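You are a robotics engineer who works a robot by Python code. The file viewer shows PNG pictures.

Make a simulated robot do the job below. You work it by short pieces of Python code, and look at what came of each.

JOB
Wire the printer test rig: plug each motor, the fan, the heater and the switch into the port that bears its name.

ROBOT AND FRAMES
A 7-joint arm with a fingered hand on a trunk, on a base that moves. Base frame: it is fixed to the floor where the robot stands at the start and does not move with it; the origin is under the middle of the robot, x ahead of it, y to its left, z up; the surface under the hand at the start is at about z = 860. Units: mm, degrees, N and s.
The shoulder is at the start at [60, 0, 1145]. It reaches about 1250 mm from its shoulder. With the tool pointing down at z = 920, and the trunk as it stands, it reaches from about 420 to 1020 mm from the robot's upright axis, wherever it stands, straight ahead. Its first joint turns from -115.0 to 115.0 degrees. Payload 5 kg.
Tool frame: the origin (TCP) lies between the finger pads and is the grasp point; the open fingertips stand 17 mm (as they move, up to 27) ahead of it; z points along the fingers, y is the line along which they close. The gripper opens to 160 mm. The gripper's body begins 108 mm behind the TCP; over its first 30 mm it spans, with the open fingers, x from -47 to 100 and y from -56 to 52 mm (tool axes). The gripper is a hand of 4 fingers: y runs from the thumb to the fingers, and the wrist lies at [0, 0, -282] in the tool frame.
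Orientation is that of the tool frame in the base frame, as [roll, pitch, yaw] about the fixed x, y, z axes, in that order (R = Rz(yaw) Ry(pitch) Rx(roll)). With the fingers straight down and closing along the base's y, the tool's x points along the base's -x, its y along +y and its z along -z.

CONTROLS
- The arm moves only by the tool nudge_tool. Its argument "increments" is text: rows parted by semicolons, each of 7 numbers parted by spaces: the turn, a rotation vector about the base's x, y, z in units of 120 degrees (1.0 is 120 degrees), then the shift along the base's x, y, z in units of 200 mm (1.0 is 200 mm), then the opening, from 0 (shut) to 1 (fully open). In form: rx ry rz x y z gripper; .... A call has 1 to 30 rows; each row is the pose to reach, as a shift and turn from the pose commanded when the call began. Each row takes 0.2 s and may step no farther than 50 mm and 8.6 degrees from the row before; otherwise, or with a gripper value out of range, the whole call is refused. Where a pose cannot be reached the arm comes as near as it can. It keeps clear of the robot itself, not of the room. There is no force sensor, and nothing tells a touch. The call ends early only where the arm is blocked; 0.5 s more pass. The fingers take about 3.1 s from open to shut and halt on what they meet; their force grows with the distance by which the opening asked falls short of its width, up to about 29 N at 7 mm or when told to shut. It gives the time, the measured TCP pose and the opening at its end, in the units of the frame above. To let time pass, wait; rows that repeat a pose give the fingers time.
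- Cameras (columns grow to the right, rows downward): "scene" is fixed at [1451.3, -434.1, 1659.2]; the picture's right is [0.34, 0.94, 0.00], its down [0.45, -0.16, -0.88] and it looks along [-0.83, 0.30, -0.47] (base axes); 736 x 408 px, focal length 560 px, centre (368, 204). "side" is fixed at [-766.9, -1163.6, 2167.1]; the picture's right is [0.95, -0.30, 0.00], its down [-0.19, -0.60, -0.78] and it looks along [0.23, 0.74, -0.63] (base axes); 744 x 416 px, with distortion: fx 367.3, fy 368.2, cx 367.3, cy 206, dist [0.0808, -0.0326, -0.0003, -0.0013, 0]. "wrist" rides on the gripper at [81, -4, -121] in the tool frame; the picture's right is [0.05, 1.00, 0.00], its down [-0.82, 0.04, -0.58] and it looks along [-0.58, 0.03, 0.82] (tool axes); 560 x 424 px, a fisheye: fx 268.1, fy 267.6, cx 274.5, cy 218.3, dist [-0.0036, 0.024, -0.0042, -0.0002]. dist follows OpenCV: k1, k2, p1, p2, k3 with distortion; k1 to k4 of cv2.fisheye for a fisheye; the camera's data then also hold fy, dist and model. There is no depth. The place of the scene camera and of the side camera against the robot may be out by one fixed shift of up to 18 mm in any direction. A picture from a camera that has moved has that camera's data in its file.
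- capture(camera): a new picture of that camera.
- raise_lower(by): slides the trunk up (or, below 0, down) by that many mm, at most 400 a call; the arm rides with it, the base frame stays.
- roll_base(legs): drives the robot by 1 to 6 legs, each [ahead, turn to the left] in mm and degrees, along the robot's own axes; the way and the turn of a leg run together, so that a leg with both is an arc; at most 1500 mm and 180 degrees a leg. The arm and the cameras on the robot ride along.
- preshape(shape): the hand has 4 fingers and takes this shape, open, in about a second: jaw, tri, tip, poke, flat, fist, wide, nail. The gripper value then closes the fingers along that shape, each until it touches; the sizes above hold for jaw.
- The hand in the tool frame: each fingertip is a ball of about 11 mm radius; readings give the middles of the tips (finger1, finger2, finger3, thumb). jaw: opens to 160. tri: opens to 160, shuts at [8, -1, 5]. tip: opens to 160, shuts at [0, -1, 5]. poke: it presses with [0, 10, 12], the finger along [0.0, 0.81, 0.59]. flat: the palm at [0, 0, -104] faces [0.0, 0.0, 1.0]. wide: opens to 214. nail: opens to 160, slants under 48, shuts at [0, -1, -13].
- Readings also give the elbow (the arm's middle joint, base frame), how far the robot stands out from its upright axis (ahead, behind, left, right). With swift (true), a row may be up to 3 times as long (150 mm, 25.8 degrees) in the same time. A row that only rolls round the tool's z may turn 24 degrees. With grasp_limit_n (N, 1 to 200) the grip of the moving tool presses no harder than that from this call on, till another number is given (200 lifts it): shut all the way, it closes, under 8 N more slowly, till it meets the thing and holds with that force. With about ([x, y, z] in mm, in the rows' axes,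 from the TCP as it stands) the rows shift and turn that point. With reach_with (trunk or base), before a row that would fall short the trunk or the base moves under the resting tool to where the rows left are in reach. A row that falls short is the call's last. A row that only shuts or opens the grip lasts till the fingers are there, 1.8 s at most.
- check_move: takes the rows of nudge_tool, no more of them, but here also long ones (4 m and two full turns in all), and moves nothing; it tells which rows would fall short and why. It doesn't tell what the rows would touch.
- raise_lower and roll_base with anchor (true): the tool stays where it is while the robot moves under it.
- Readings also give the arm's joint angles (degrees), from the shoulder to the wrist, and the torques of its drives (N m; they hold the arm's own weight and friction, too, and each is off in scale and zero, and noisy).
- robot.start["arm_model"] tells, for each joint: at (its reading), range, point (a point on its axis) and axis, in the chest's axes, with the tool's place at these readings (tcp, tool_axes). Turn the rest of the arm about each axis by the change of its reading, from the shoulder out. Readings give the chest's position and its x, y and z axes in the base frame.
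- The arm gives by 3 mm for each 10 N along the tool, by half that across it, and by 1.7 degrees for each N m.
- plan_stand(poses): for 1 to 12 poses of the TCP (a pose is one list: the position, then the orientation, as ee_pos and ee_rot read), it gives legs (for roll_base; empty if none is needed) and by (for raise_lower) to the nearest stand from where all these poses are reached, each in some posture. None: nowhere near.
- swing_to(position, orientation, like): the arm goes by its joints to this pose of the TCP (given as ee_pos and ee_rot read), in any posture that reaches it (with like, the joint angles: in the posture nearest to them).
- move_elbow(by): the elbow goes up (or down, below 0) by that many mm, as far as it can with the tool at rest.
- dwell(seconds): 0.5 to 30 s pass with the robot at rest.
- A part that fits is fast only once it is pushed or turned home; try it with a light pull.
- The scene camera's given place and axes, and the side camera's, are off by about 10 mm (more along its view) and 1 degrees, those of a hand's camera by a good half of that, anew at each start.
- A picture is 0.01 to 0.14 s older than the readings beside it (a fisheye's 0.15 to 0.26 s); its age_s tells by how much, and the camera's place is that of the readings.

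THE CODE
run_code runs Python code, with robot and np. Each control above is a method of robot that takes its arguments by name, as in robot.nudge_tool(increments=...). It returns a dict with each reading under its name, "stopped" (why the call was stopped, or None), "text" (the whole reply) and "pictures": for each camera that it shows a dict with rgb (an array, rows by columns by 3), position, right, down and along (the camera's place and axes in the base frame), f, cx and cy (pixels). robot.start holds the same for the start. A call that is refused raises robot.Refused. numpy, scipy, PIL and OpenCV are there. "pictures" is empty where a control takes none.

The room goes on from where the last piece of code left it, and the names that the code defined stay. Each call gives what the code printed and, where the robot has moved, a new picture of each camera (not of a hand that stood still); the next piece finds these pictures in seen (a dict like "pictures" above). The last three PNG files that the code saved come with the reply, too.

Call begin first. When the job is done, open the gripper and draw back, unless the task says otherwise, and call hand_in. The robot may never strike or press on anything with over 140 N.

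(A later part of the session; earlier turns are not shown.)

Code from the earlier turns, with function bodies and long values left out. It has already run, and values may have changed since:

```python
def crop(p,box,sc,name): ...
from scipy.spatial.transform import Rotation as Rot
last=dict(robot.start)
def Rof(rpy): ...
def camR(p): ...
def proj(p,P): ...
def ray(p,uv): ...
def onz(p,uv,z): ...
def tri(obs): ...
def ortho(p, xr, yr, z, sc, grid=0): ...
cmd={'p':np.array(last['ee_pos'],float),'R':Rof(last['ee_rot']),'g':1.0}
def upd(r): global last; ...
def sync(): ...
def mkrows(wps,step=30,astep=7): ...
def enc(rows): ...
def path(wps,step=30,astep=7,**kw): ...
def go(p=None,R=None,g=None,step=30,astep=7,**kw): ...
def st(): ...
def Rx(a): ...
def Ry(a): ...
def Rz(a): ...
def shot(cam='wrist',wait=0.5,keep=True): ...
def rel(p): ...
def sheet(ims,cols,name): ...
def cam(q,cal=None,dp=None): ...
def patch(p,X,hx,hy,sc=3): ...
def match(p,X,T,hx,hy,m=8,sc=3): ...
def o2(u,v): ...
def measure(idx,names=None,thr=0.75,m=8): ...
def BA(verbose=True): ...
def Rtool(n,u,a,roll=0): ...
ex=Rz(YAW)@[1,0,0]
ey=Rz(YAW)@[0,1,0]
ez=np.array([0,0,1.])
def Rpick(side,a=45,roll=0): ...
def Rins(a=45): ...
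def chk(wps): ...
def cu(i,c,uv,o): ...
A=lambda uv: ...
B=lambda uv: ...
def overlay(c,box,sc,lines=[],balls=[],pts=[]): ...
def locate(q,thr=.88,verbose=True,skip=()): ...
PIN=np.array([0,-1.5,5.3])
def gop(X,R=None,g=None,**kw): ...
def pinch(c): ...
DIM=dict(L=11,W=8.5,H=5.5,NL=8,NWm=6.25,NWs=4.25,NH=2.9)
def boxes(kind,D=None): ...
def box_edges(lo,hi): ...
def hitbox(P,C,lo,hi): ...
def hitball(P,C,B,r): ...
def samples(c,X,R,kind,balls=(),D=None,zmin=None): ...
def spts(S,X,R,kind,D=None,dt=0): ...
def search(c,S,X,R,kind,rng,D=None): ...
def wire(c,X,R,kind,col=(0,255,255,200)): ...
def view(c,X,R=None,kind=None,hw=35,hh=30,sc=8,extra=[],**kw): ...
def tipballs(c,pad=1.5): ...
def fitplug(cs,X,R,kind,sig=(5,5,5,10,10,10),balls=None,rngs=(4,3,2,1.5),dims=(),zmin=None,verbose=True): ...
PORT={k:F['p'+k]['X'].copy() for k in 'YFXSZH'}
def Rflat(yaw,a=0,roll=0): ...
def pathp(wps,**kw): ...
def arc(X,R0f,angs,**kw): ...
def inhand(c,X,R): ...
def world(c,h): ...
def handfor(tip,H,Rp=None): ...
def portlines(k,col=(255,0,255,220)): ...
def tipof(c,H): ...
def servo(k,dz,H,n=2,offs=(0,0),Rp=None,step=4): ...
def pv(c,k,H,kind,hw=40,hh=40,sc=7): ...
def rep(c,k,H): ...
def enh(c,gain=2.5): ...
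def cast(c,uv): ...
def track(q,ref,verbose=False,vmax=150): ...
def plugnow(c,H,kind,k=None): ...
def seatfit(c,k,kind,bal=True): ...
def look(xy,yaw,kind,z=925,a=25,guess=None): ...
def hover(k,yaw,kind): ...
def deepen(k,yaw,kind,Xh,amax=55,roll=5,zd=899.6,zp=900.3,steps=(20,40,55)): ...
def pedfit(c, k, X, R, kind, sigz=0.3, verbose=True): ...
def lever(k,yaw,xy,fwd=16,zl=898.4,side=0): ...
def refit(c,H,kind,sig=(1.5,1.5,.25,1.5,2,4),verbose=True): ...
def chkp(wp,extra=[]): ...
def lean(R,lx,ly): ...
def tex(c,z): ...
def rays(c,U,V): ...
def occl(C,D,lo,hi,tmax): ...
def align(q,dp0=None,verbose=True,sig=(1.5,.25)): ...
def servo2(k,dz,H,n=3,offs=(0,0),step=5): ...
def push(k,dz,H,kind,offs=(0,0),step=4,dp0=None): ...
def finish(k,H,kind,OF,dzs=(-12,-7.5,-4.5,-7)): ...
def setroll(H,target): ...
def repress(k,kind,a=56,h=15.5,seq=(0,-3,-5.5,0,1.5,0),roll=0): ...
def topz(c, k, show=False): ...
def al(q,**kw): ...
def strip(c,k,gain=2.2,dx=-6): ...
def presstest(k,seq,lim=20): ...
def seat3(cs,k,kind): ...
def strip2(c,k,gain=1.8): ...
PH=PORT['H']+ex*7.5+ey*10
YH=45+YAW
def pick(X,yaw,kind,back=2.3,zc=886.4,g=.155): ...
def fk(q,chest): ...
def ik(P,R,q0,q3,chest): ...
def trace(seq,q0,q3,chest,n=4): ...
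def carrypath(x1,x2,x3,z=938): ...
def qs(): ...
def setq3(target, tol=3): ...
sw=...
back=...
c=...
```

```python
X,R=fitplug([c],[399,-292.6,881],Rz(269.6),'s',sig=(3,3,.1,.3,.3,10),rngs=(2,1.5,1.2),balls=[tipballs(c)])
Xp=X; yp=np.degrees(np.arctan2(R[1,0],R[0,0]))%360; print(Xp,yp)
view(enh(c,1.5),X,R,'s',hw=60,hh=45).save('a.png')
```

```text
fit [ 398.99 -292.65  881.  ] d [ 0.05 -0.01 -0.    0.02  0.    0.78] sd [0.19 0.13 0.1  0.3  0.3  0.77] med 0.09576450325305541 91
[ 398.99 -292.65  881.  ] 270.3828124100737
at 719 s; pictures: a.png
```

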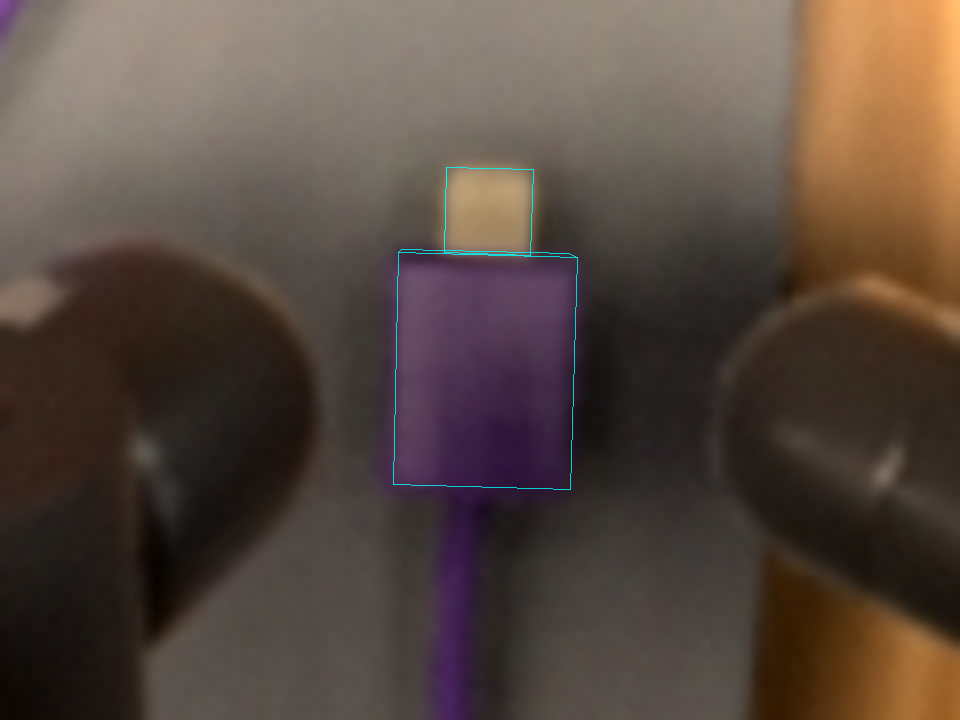

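```python
c=pick(Xp,yp,'s'); print(qs())
```

```text
loc ['s4', 'mH', 'mS'] dp [-0.2  -0.5  -0.17  0.01  0.01  0.23] meas [ 0.72 -0.94 -0.9 ] rms 0.04590549880208133
down [ 399.44 -289.6   888.28] [-0.17 -0.84  0.73] [0.18, -33.56, -8.41, 3.96, -0.06, -0.01, 0.31]
14.9 [[29.6, 106.0, -0.6], [-0.3, 15.6, 6.3], [-30.4, 105.5, -0.5], [-0.5, -19.9, 4.3]] [ 400.5  -289.72  888.33]
14.9 [[30.1, 101.0, 2.4], [-0.3, 15.6, 6.3], [-30.4, 105.5, -0.5], [-0.5, -19.9, 4.3]]
[   2.6   74.4  -38.   125.4  -69.6  -39.2 -130.6]
at 729 s; pictures: scene, wrist, side, a.png
```

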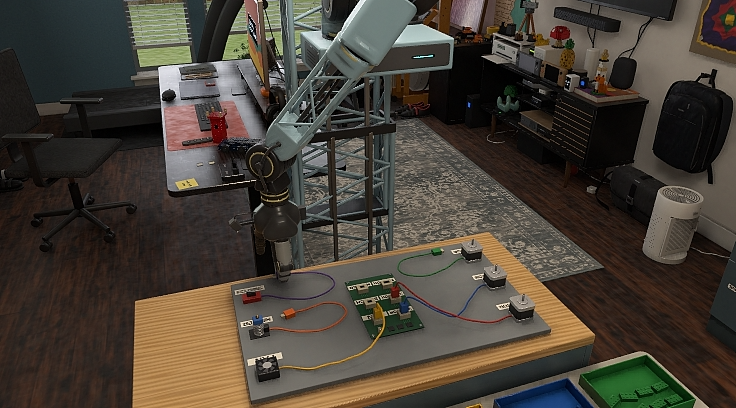

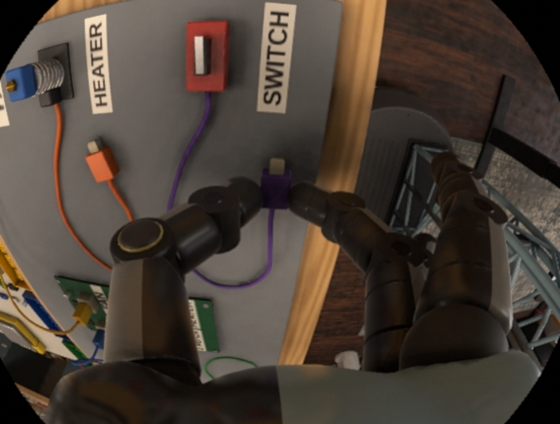

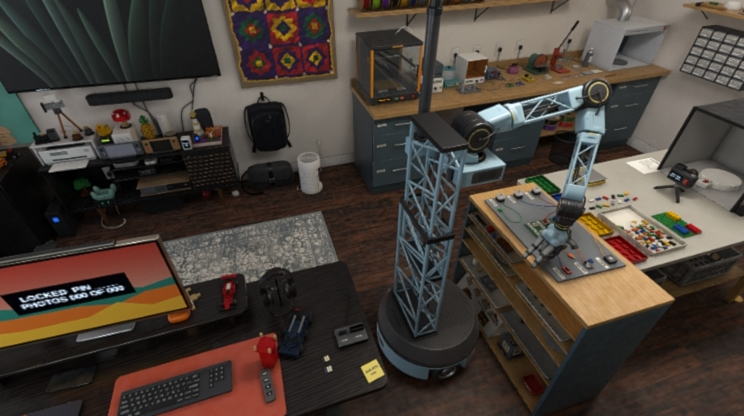

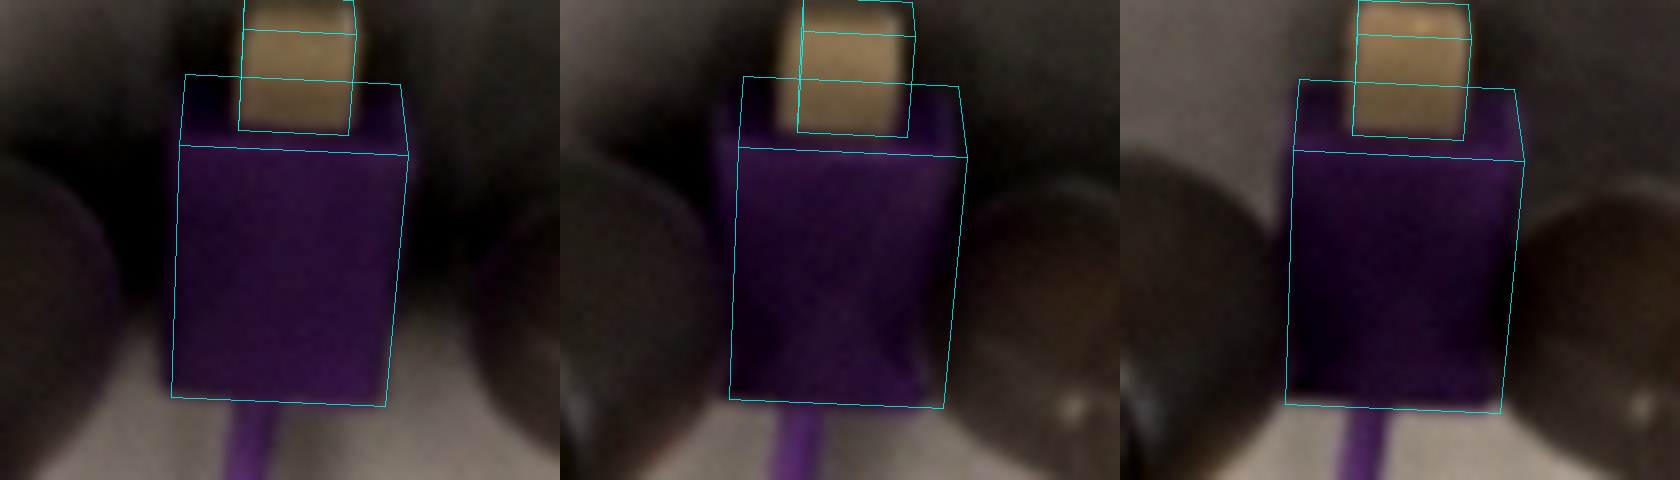

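```python
def stage(wps,**kw):
    for X,R in wps:
        if not chkp([(X,R)]): return False
        gop(X,R,**kw); print(np.round(X),qs(),last['finger_gap'])
    return True
gop([400,-288,925],Rflat(269.6),step=8)
stage([([405,-255,935],Rflat(235)),([420,-215,938],Rflat(195)),([440,-180,938],Rflat(150))],step=15,astep=6)
c=locate(shot()); view(enh(c,1.8),c['P']+c['R']@[1.5,-1.2,11.9],Rz(150),'s',hw=60,hh=45,sc=6).save('a.png')
```

```text
every row is in reach
[ 405 -255  935] [  4.7  66.  -31.9 129.6 -69.7 -30.8 -97.2] 14.8
every row is in reach
[ 420 -215  938] [  9.4  61.1 -21.3 131.  -62.2 -21.  -64.5] 14.8
every row is in reach
[ 440 -180  938] [ 15.2  58.3  -9.9 130.7 -44.5 -11.9 -36.6] 14.8
loc ['s3', 's4', 'lZ', 'mS'] dp [-0.34  0.17 -0.02  0.04 -0.02  0.19] meas [ 1.25  0.1  -0.1 ] rms 0.13611673211471012
at 737 s; pictures: scene, wrist, side, a.png
```

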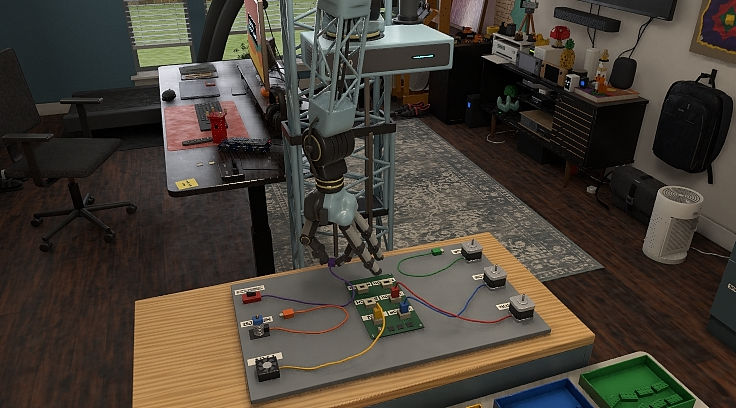

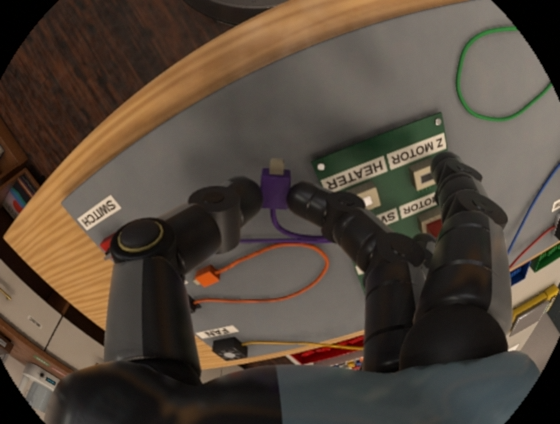

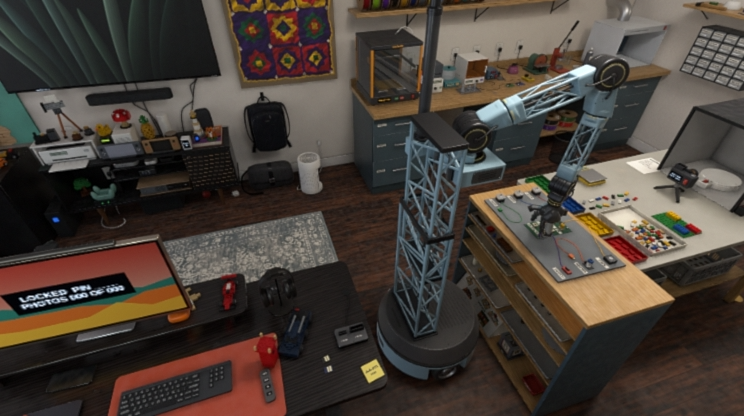

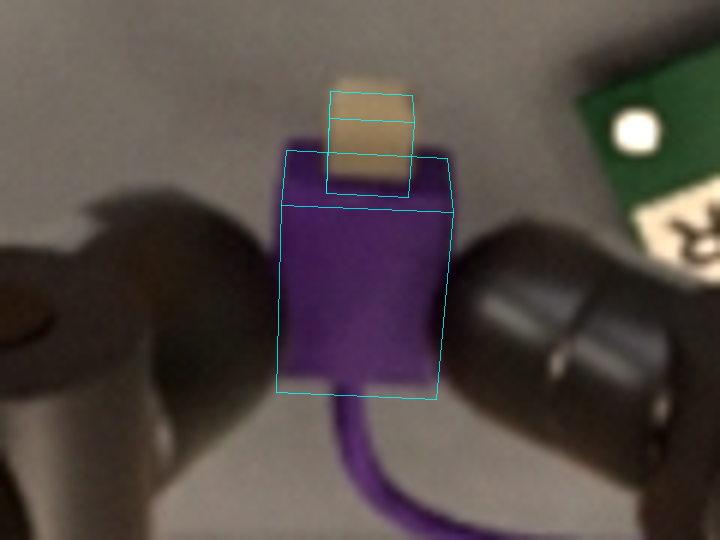

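```python
setq3(-24); 
if qs()[2]<-15:
    setq3(-45)
    if stage([([455,-150,938],Rflat(115))],step=15,astep=6):
        setq3(-45)
        stage([([475,-128,938],Rflat(80))],step=15,astep=6); setq3(-40)
c=locate(shot())
```

```text
elbow by -27 None [  0.8  61.9 -24.4 130.8 -65.3 -23.7  -9.7] [ 0.15  0.   -0.2 ]
  elbow by -103 None [-18.5  74.3 -43.8 130.8 -69.6 -45.3   6. ] [ 0.25  0.3  -0.3 ]
every row is in reach
[ 455 -150  938] [-16.4  68.8 -37.2 130.4 -69.7 -36.8  41.4] 15.5
  elbow by -51 None [-23.4  74.6 -44.3 130.4 -70.  -45.7  46.3] [1.44 0.07 0.2 ]
every row is in reach
[ 475 -128  938] [-20.5  69.3 -38.5 129.1 -72.1 -38.   82.3] 15.5
loc ['s1', 's3', 'lF', 'lX', 'lS', 'lZ', 'pS', 'pZ', 'pH'] dp [ 0.06  0.74  0.37 -0.01  0.02 -0.16] meas [0.32 0.96 1.3 ] rms 0.0671227048142946
at 745 s; pictures: scene, wrist, side
```

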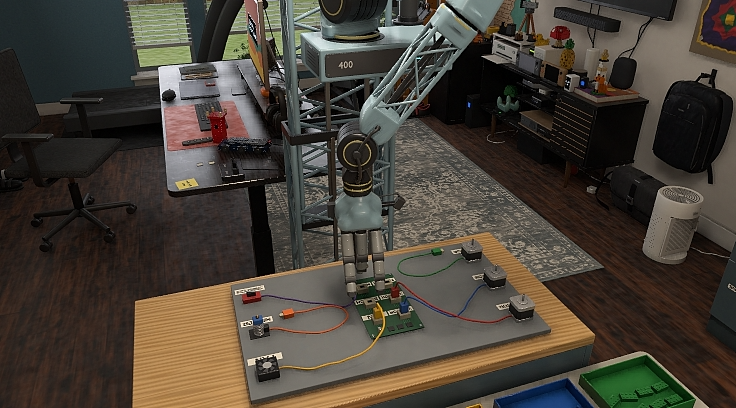

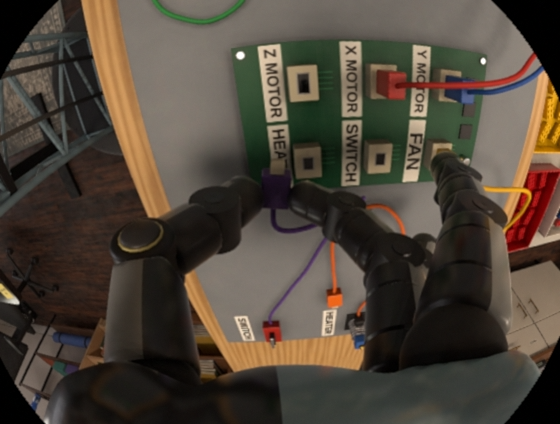

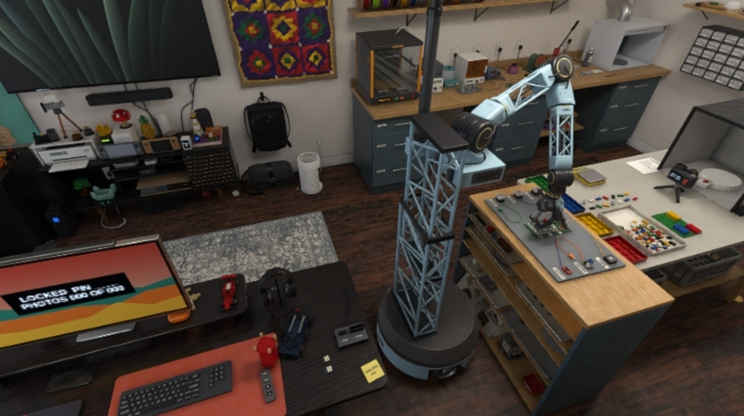

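```python
if stage([([470,-110,938],Rflat(55)),([468,-75,936],Rflat(YH))],step=12,astep=6):
    setq3(-38)
    c0=locate(shot())
    stage([([PH[0],PH[1],925],Rflat(YH))],step=10)
    gop([PH[0],PH[1],912],Rflat(YH),step=6)
    c=locate(shot()); print(c['gap'],c['tips'],qs())
    Xh,Rh=fitplug([c],c['P']+c['R']@[2.3,-1.2,11.9],Rz(YH),'s',sig=(2,2,.5,3,3,5),balls=[tipballs(c)],rngs=(3,2,1.5)); print((Xh-c['P'])@c['R'],Rot.from_matrix(Rh).as_euler('xyz',degrees=True))
    view(enh(c,1.8),Xh,Rh,'s',hw=80,hh=60,sc=6,extra=portlines('H')).save('a.png')
```

```text
every row is in reach
[ 470 -110  938] [-18.3  66.6 -33.5 130.3 -68.8 -32.8 103.7] 15.5
every row is in reach
[468 -75 936] [-19.   64.6 -29.1 131.2 -65.8 -28.6 114.8] 15.5
  elbow by -42 None [-26.5  69.1 -36.7 131.2 -68.1 -36.9 121.3] [-0.23 -0.11 -1.5 ]
loc ['s3', 'lF', 'lX', 'lS', 'lZ', 'pS', 'pZ'] dp [-0.1  -0.   -0.4  -0.02  0.01  0.07] meas [-0.33  0.39 -1.5 ] rms 0.0655176473352633
every row is in reach
[ 507. -118.  925.] [-21.5  70.9 -38.  124.5 -75.4 -36.9 125.5] 15.5
loc ['s2', 's3', 's4', 'lF', 'lS', 'pS', 'pZ'] dp [-0.26 -0.26 -0.29 -0.1   0.07  0.05] meas [-0.06 -0.67 -0.2 ] rms 0.10026839367380959
15.5 [[30.1, 101.0, 2.4], [-0.3, 15.6, 6.3], [-30.4, 105.5, -0.5], [0.3, -19.6, 2.7]] [-21.2  72.3 -37.2 123.6 -73.8 -36.8 124.6]
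fit [ 510.15 -117.35  905.18] d [ 0.68 -0.92  0.08 -0.07  3.    1.4 ] sd [0.3  0.37 0.48 1.75 1.73 1.45] med 0.19430916385451677 82
[ 2.98 -0.27 11.82] [-0.03  3.   44.95]
at 752 s; pictures: scene, wrist, side, a.png
```

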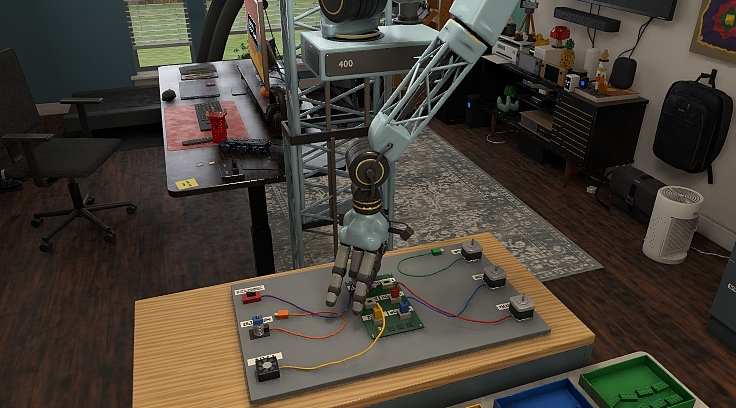

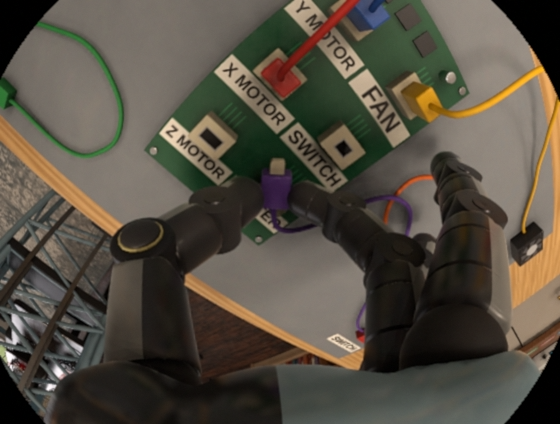

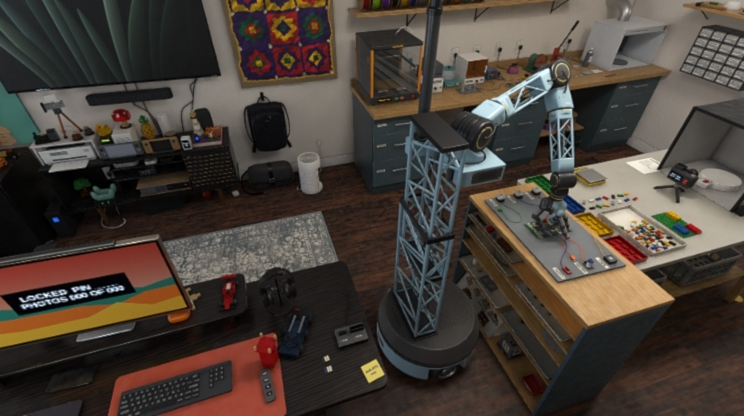

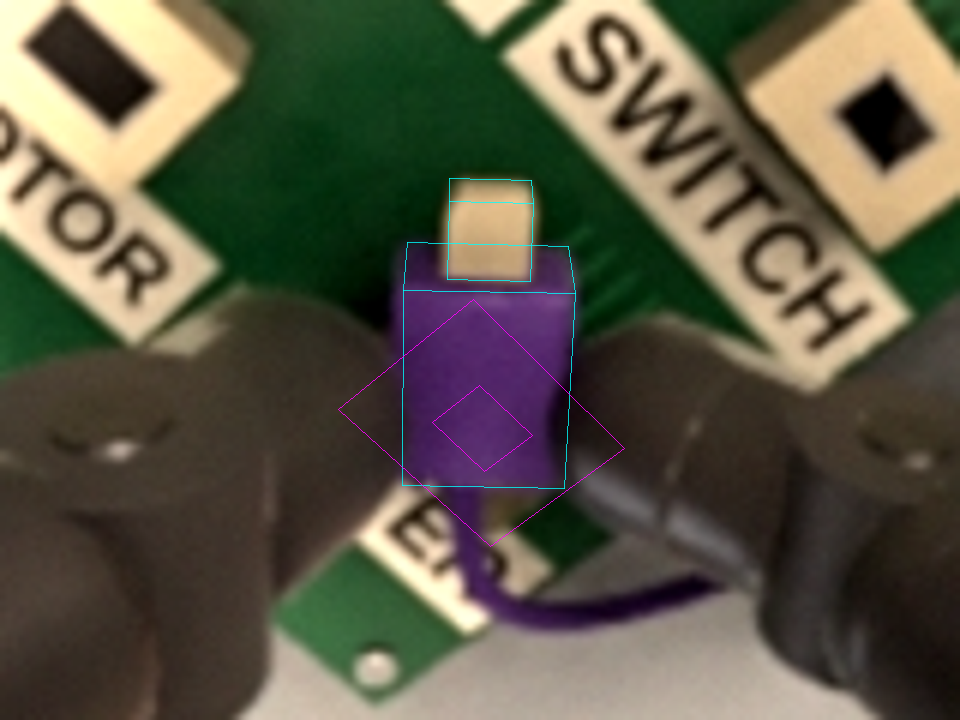

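```python
def deepen2(Xt,yaw,kind,Xh,amax=55,roll=7,zd=899.8,zp=899.8,steps=(20,40,55)):
    d=(Xt-Xh); xy=(cmd['p']+cmd['R']@PIN+d)[:2]; Xt=np.array([Xt[0],Xt[1],898.87]); ims=[]
    gop([*xy,906.5],step=3); gop([*xy,zd],step=1.2); c=locate(shot(),verbose=False); print('deep',pinch(c),c['gap'],last['joint torques'],qs())
    ims.append(view(enh(c,1.8),Xt,Rz(yaw),kind,hw=42,hh=40,sc=6.5))
    a0=0
    for a1 in steps:
        arc([*xy,zp],lambda a:Rflat(yaw,a,roll*max(0,(a-25)/(amax-25))),np.arange(a0+2.5,a1+.1,2.5)); a0=a1
        c=locate(shot(),verbose=False); print(a1,pinch(c),c['gap'],c['tips'],last['joint torques'],qs())
        ims.append(view(enh(c,1.8),Xt,Rz(yaw),kind,hw=42,hh=40,sc=6.5))
    sheet(ims,2,'a.png'); return c,xy,Xt
CH=PORT['H']+9.5*ex+12*ey; nH=Rz(YH)@[1,0,0]
ok=chkp([([PH[0],PH[1],900],Rflat(YH)),([PH[0],PH[1],900],Rflat(YH,20)),([PH[0],PH[1],900],Rflat(YH,40,3.5)),([PH[0],PH[1],899],Rflat(YH,55,7))])
if ok: c,xy,Xt=deepen2(CH-1.0*nH,YH,'s',Xh,steps=(20,40))
```

```text
every row is in reach
deep [ 505.8  -118.03  899.83] 11.2 [0.56, -36.56, -10.24, 2.72, -0.2, 0.02, 0.57] [-21.1  74.  -36.8 122.9 -72.1 -37.1 123.8]
20 [ 506.17 -117.78  900.35] 11.2 [[30.1, 101.0, 2.4], [-0.2, 13.0, 5.3], [-30.4, 105.5, -0.5], [-0.4, -17.8, 4.2]] [0.01, -35.37, -8.7, 3.52, 0.03, -0.74, 0.4] [-11.2  76.2 -36.  127.1 -57.7 -59.2 101.2]
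40 [ 506.12 -117.9   900.21] 9.7 [[30.1, 101.0, 2.4], [0.4, 14.0, 6.1], [-30.4, 105.5, -0.5], [0.3, -17.5, 4.3]] [0.22, -35.05, -7.98, 4.3, -0.09, -1.23, 0.32] [  0.8  82.8 -31.8 126.1 -52.7 -81.1  84.6]
at 762 s; pictures: scene, wrist, side, a.png
```

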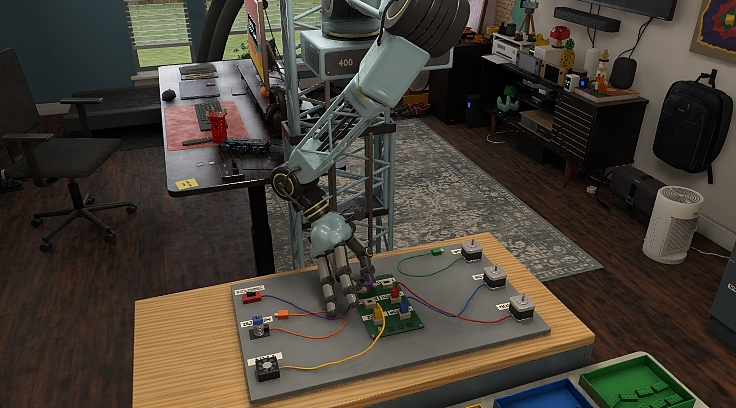

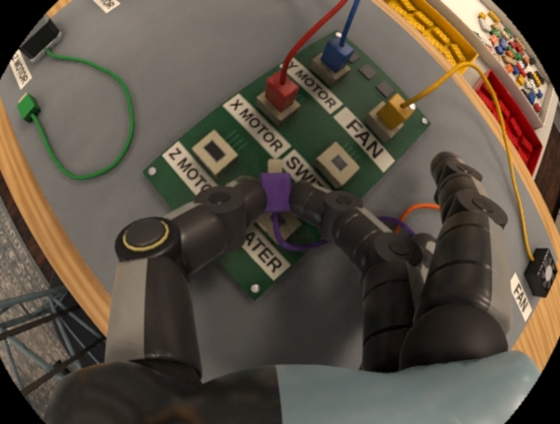

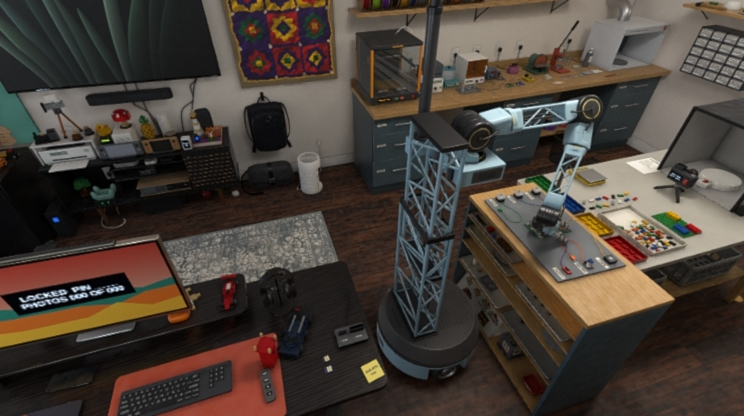

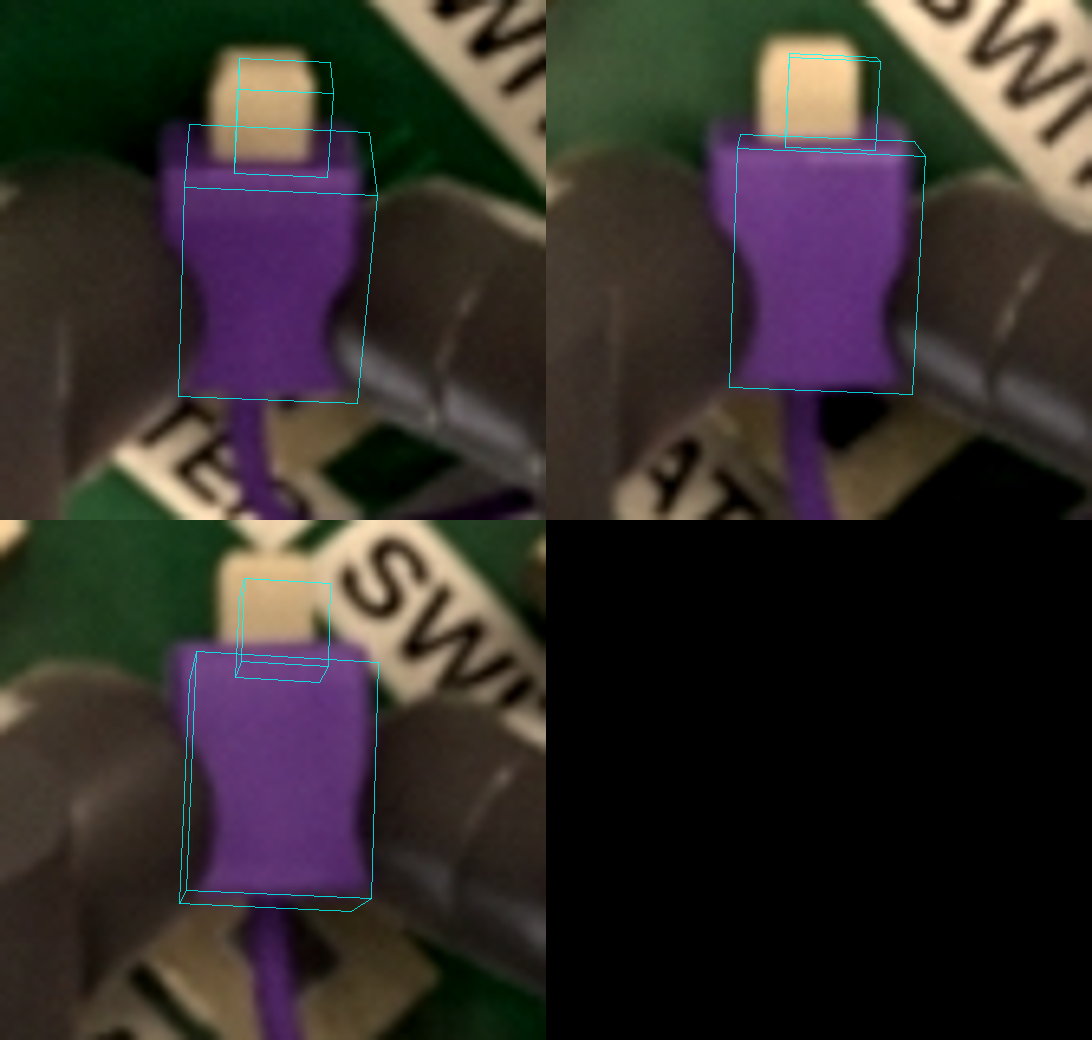

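```python
arc([*xy,899.8],lambda a:Rflat(YH,a,3.5+(a-40)/16*4.5),np.arange(42,56.1,2))
c=locate(shot()); print(pinch(c),c['gap'],c['tips'],last['joint torques'],qs())
def pedfit2(c,k,X,R,kind,sigz=.3,verbose=True):
    X,R=fitplug([c],X,R,kind,sig=(3,3,2,6,12,8),balls=[tipballs(c,.5)],verbose=False)
    B=np.stack([ex,ey,ez],1)
    g=np.array([[a,b,-DIM['H']] for a in np.linspace(-DIM['L'],DIM['L'],43) for b in np.linspace(-DIM['W'],DIM['W'],33)])
    for it in range(3):
        W=X+g@R.T; l=(W-PORT[k])@B; ins=(np.abs(l[:,1])<12)&(np.abs(l[:,0])<9.5)
        lo=l[ins,2].min()
        if verbose and it==0: print('free',X,Rot.from_matrix(R).as_euler('xyz',degrees=True),'low',lo)
        v=X-c['position']; X=X+v*(-lo/v[2])
        X,R=fitplug([c],X,R,kind,sig=(2,2,sigz,3,8,5),balls=[tipballs(c,.5)],rngs=(2,1.5),verbose=False)
    H=inhand(c,X,R); n=H[1][:,0]
    if verbose: print('ped',X,Rot.from_matrix(R).as_euler('xyz',degrees=True),'low',lo,'alpha',np.degrees(np.arctan2(n[2],n[0])),'skew',np.degrees(np.arcsin(n[1])),'roll',np.degrees(np.arcsin(H[1][1,2])),'pinch in plug',(PIN-H[0])@H[1])
    return X,R,H
X,R,H=pedfit2(c,'H',Xt+[0,0,1.5]+Rz(YH)@[0,1,0],Rz(YH)@Ry(-8),'s')
view(enh(c,1.8),X,R,'s',hw=70,hh=50,sc=7,extra=portlines('H')).save('a.png')
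```

```text
loc ['s2', 's3', 's4', 'lF', 'pZ', 'mY'] dp [-0.28 -0.29  0.21 -0.12  0.25 -0.1 ] meas [ 0.52 -0.32 -0.44] rms 0.16110380778935393
[ 505.74 -118.17  899.99] 7.8 [[30.1, 101.0, 2.4], [-0.2, 12.8, 5.7], [-30.4, 105.5, -0.5], [0.3, -17.5, 4.3]] [-0.17, -34.95, -7.16, 6.87, -0.33, -1.77, 0.42] [  9.4  88.9 -29.  122.  -54.9 -97.   74.6]
free [ 510.2  -115.91  901.43] [ -8.28 -14.02  51.83] low -0.8607719108043739
ped [ 509.62 -116.17  903.19] [ -9.47 -20.    53.12] low -0.24573116289207064 alpha 34.48280217067897 skew -6.234526808097667 roll 1.3055661793713897 pinch in plug [-4.79  2.14 -1.33]
at 765 s; pictures: scene, wrist, side, a.png
```

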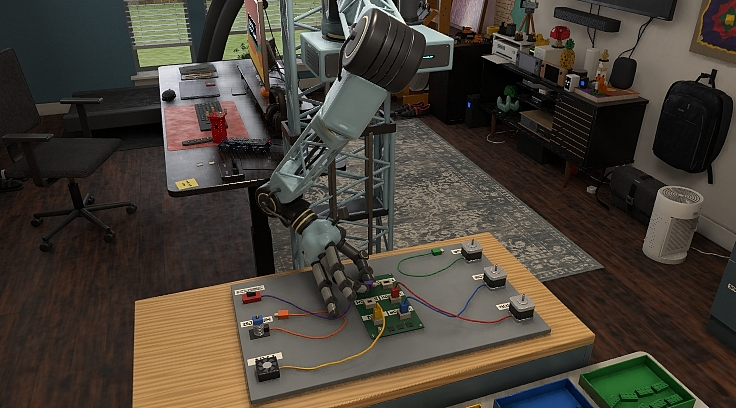

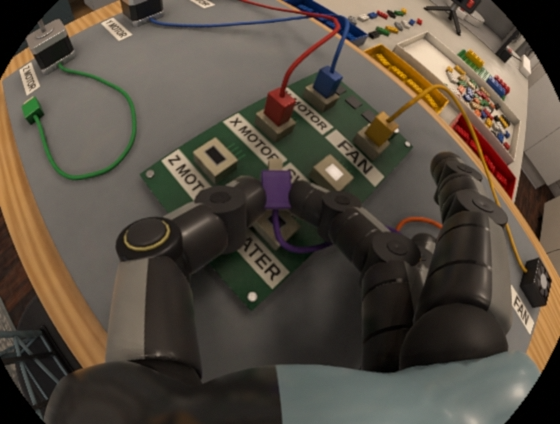

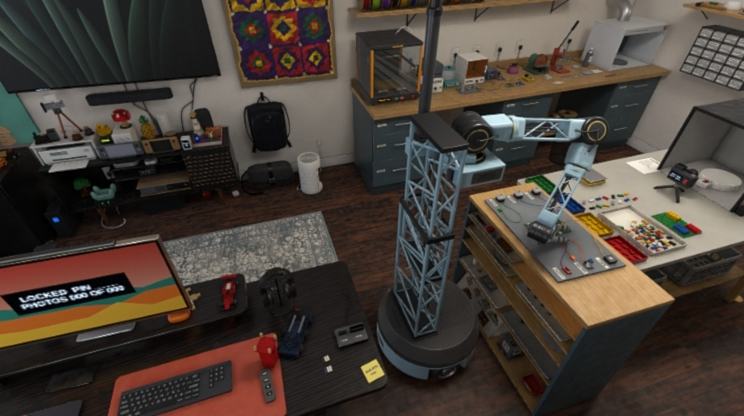

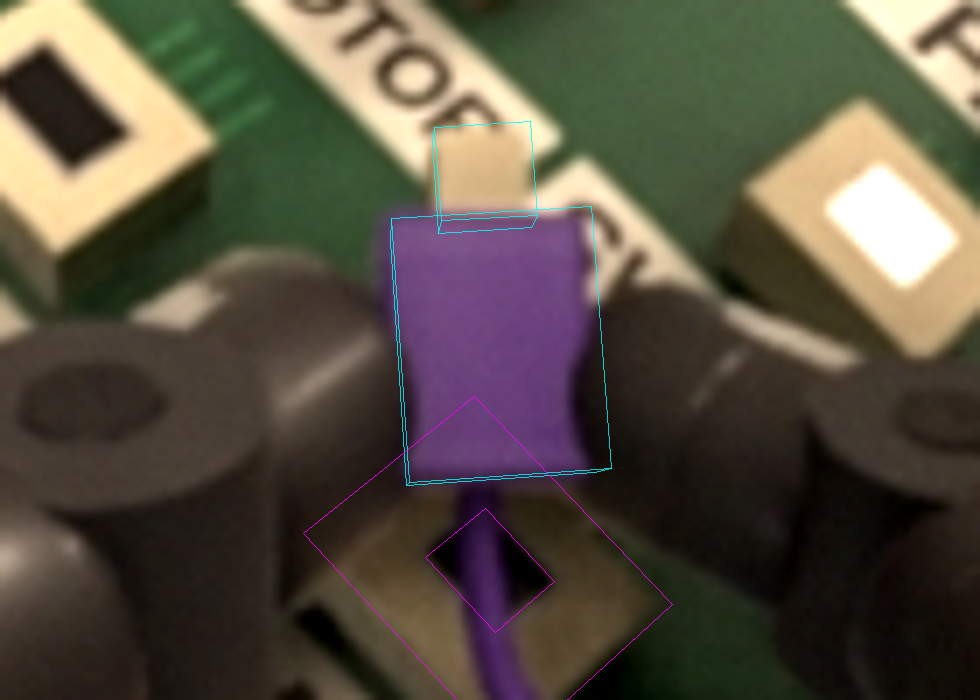

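```python
c=lever('H',YH,xy,fwd=4.5,zl=897.9,side=0.5)
def Hmake(a,pin=(-3.5,-.5,0),skew=0,roll=0):
    a=np.radians(a); n=np.array([np.cos(a),0,np.sin(a)]); u=np.array([np.sin(a),0,-np.cos(a)]); Rm=np.stack([n,np.cross(u,n),u],1)@Rz(skew)@Rx(roll)
    return PIN-Rm@np.array(pin,float),Rm
ims=[]
for a in (44,50,56):
    X,R=world(c,Hmake(a)); X,R=fitplug([c],X,R,'s',sig=(2,1.5,1,2,3,1.5),balls=[tipballs(c,2)],rngs=(2.5,2,1.5)); H=inhand(c,X,R); n=H[1][:,0]
    print('alpha',np.degrees(np.arctan2(n[2],n[0])),'skew',np.degrees(np.arcsin(n[1])),'roll',np.degrees(np.arcsin(H[1][1,2])),'pinch',(PIN-H[0])@H[1],Rot.from_matrix(R).as_euler('xyz',degrees=True))
    ims.append(view(enh(c,1.8),X,R,'s',hw=34,hh=40,sc=8))
sheet(ims,3,'a.png')
```

```text
up [ 509.31 -114.87  903.87] 7.8
down [ 509.98 -115.02  898.79] 7.7 [0.48, -34.44, -7.64, 5.52, -0.17, -1.07, 0.32]
fit [ 512.63 -112.86  899.69] d [ 0.01 -0.88  0.15  1.12  0.44  0.59] sd [0.47 0.36 0.95 1.84 2.88 1.26] med 0.03334536668009795 44
alpha 44.433107856888086 skew -0.5897175258426309 roll 1.11382423062474 pinch [-3.5   0.41 -0.18] [ -7.06 -11.16  45.65]
fit [ 513.18 -112.73  899.43] d [ 0.43 -1.12  0.17  0.71  0.15  1.  ] sd [0.48 0.31 0.93 1.68 2.05 1.17] med 0.04409898960128647 49
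alpha 50.14612645279904 skew -0.9986766024015195 roll 0.7068485134339021 pinch [-3.92  0.69 -0.19] [-7.33 -5.45 45.25]
fit [ 512.09 -111.99  898.75] d [ 0.11  0.25  0.09  0.23 -1.29  0.46] sd [0.53 0.48 0.96 1.92 1.83 1.36] med 0.0 48
alpha 54.71006231272593 skew -0.452565128722873 roll 0.2324623439420477 pinch [-3.62 -0.72 -0.  ] [-7.68 -1.   44.07]
at 770 s; pictures: scene, wrist, side, a.png
```

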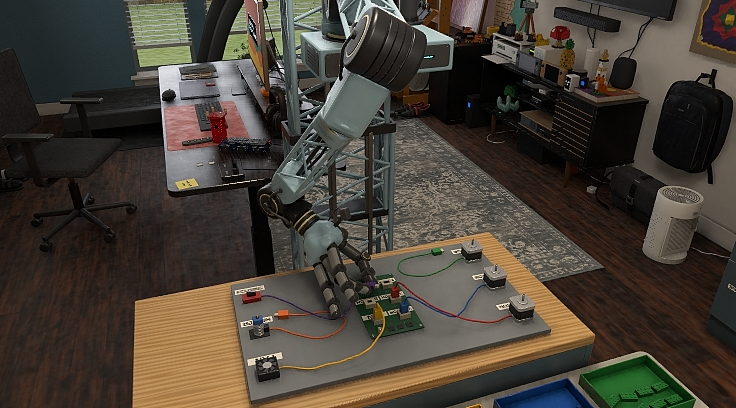

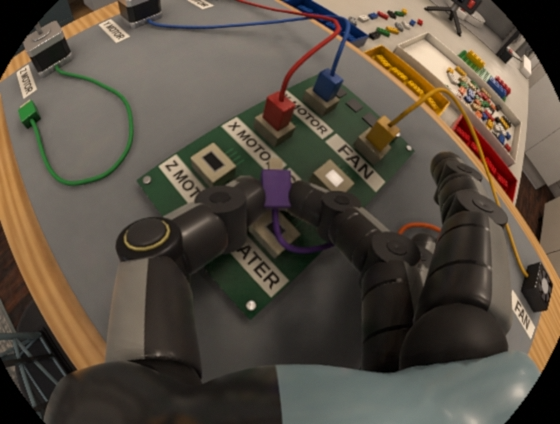

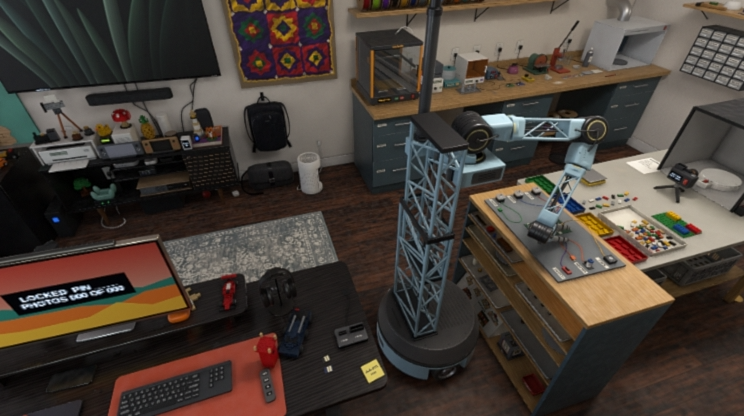

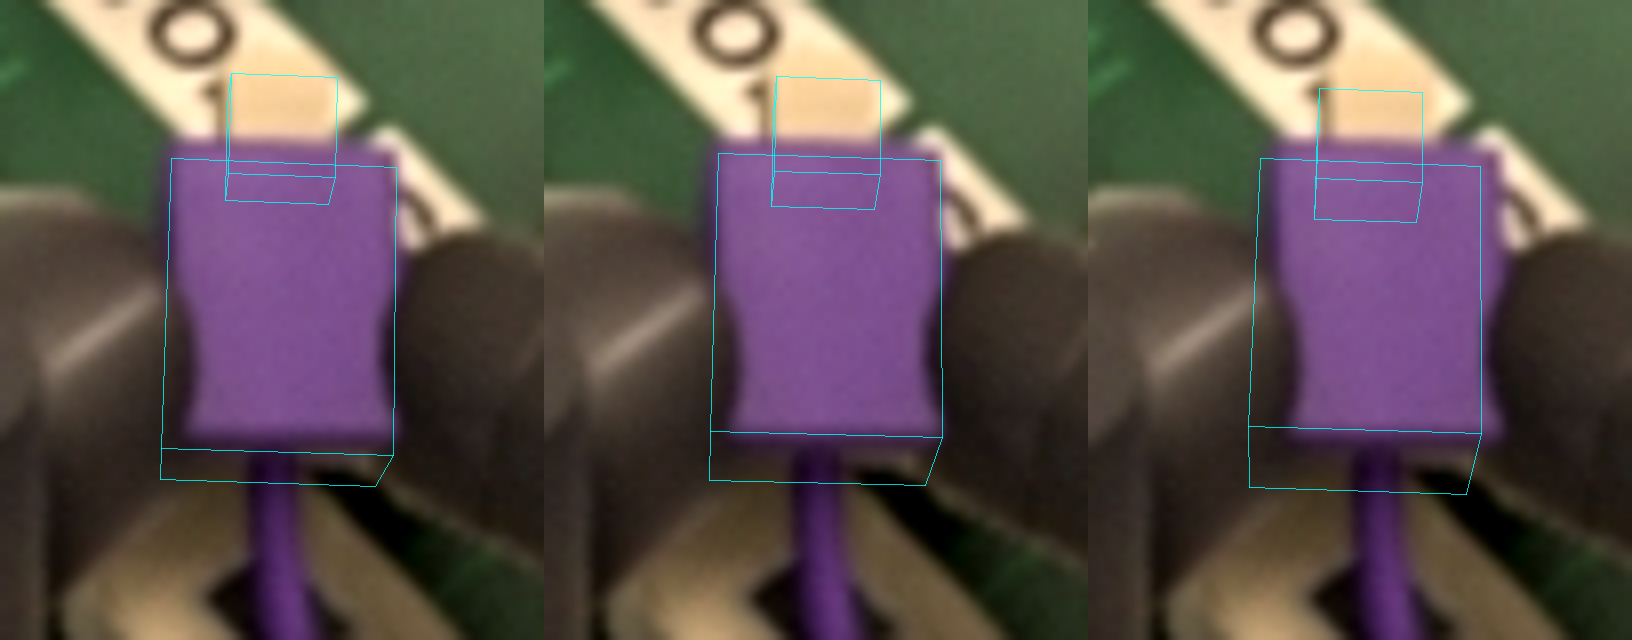

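```python
p0=cmd['p']+cmd['R']@PIN
gop(p0+[0,0,6],step=2); gop(p0+[-10,-5,35],step=8)
stage([([455,-125,940],Rflat(YH,35,4)),([440,-125,940],Rflat(YH,25,2))],step=10,astep=5)
c=locate(shot()); X,R=world(c,Hmake(42,(-4,.3,-1.5)))
sheet([view(enh(c,1.5),X,R,'s',hw=34,hh=40,sc=10),view(enh(c,1.5),X,hw=34,hh=40,sc=10)],2,'a.png')
```

```text
every row is in reach
[ 455 -125  940] [ -1.7  77.6 -36.7 136.3 -54.9 -81.   82.4] 7.7
every row is in reach
[ 440 -125  940] [ -7.6  74.8 -38.5 138.1 -55.3 -70.9  88.3] 7.7
loc ['s2', 's3', 'lF', 'lX', 'lS', 'lZ', 'lH', 'pS', 'pZ', 'pH', 'mF'] dp [ 0.58  0.38  0.84 -0.08 -0.11 -0.21] meas [ 1.81 -0.19  0.45] rms 0.043536191697452785
at 775 s; pictures: scene, wrist, side, a.png
```

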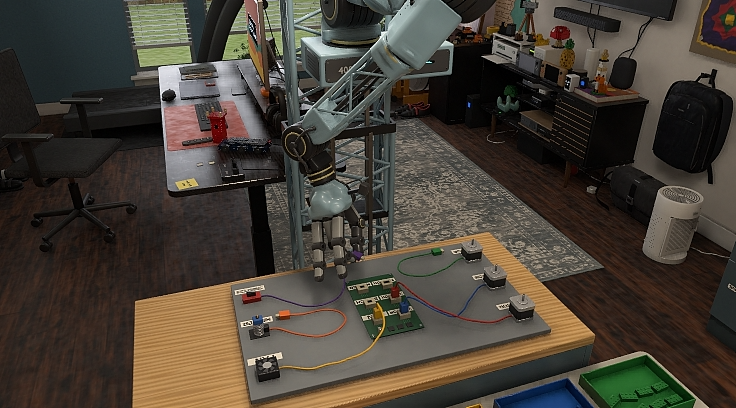

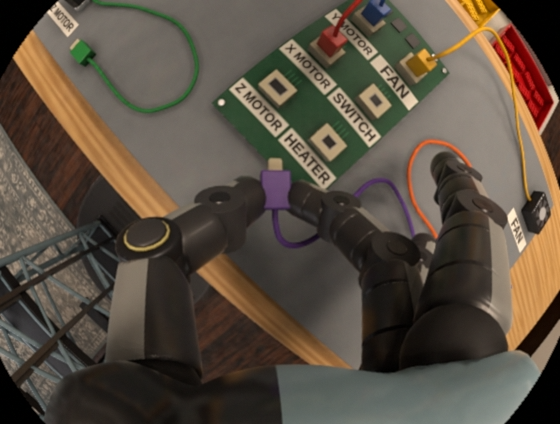

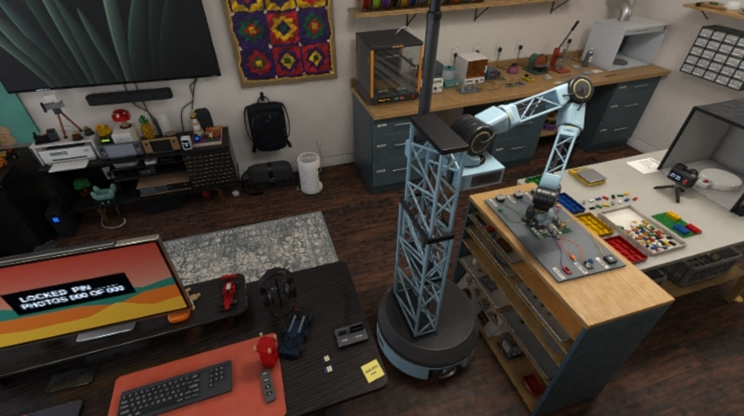

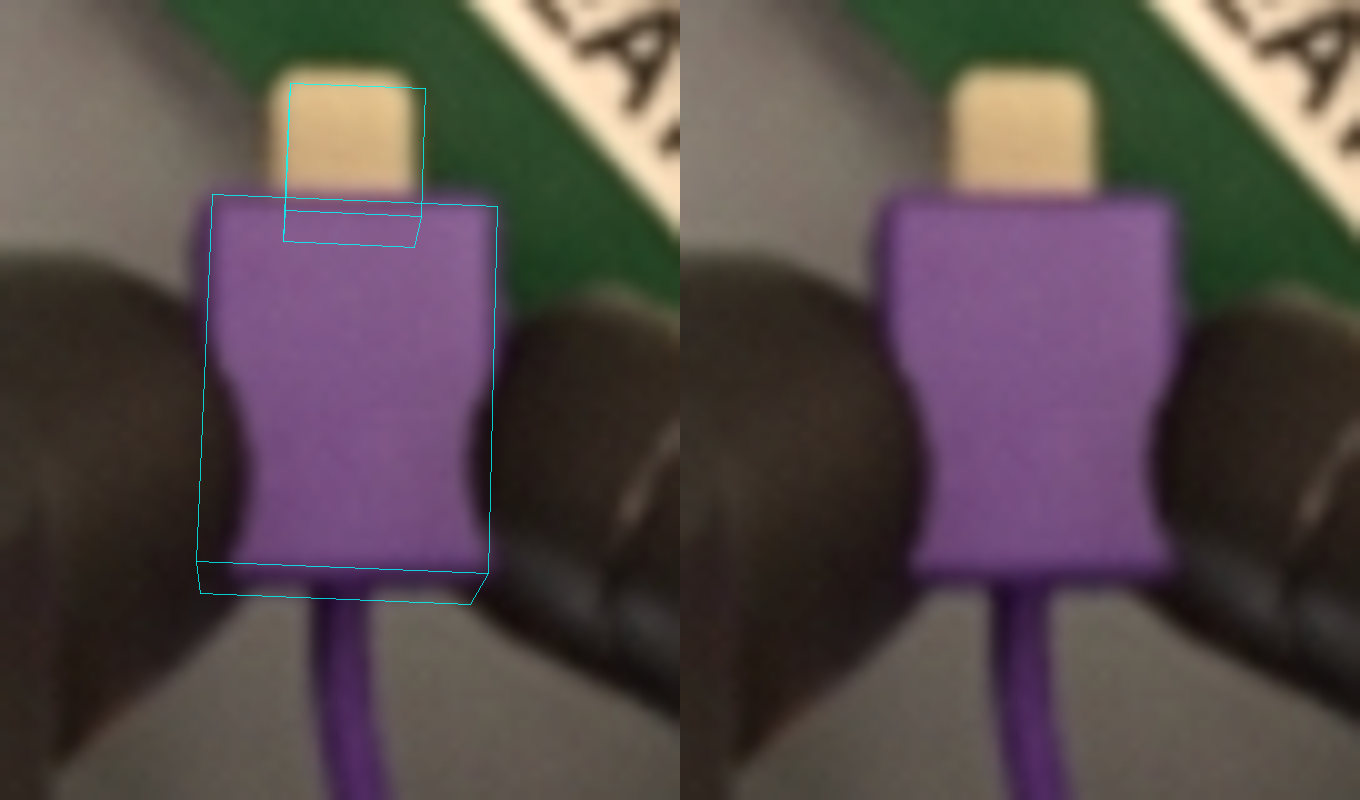

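```python
X,R=world(c,Hmake(40,(-4,0,-1.5),-1.5)); X,R=fitplug([c],X,R,'s',sig=(2,1.5,1.2,3,4,3),balls=[tipballs(c,1)],rngs=(2.5,2,1.5)); H=inhand(c,X,R); n=H[1][:,0]
def hrep(H):
    n=H[1][:,0]; print('alpha %.1f skew %.1f roll %.1f'%(np.degrees(np.arctan2(n[2],n[0])),np.degrees(np.arcsin(n[1])),np.degrees(np.arcsin(H[1][1,2]))),'pinch',(PIN-H[0])@H[1])
hrep(H); view(enh(c,1.5),X,R,'s',hw=34,hh=40,sc=10).save('a.png')
setq3(-30)
ok=stage([([470,-125,945],lean(Rflat(75),-22,-15)),([490,-125,948],lean(Rflat(110),-22,-8))],step=12,astep=6)
if ok:
    setq3(-30); stage([([505,-128,945],lean(Rflat(145),-28,0)),([520,-128,938],Rins(52))],step=12,astep=6)
c=al(shot()); print(c['dp'])
```

```text
fit [ 444.01 -121.31  941.68] d [ 0.37  0.16  0.54  1.34 -0.01  2.88] sd [0.29 0.27 1.03 1.79 2.05 1.06] med 0.14744333839109425 54
alpha 40.0 skew -1.4 roll 1.3 pinch [-4.38  0.02 -2.04]
  elbow by 50 None [  2.7  68.5 -29.4 138.  -55.4 -60.5  80.2] [1.31 1.71 0.55]
every row is in reach
[ 470 -125  945] [ -5.3  71.6 -35.1 136.1 -54.1 -66.1  53.6] 7.7
every row is in reach
[ 490 -125  948] [-18.6  75.3 -41.8 137.3 -46.2 -67.4  26.8] 7.6
  elbow by 70 None [ -5.8  66.9 -30.1 137.2 -44.5 -56.2  14.1] [ 1.19  1.23 -0.76]
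every row is in reach
[ 505 -128  945] [-20.7  75.6 -37.6 139.4 -30.  -66.2 -15.1] 8.0
every row is in reach
[ 520 -128  938] [-30.6  87.9 -42.1 140.2 -17.6 -81.5 -39.6] 8.0
[-0.4   0.18 -0.46  0.18  0.09 -0.01]
at 785 s; pictures: scene, wrist, side, a.png
```

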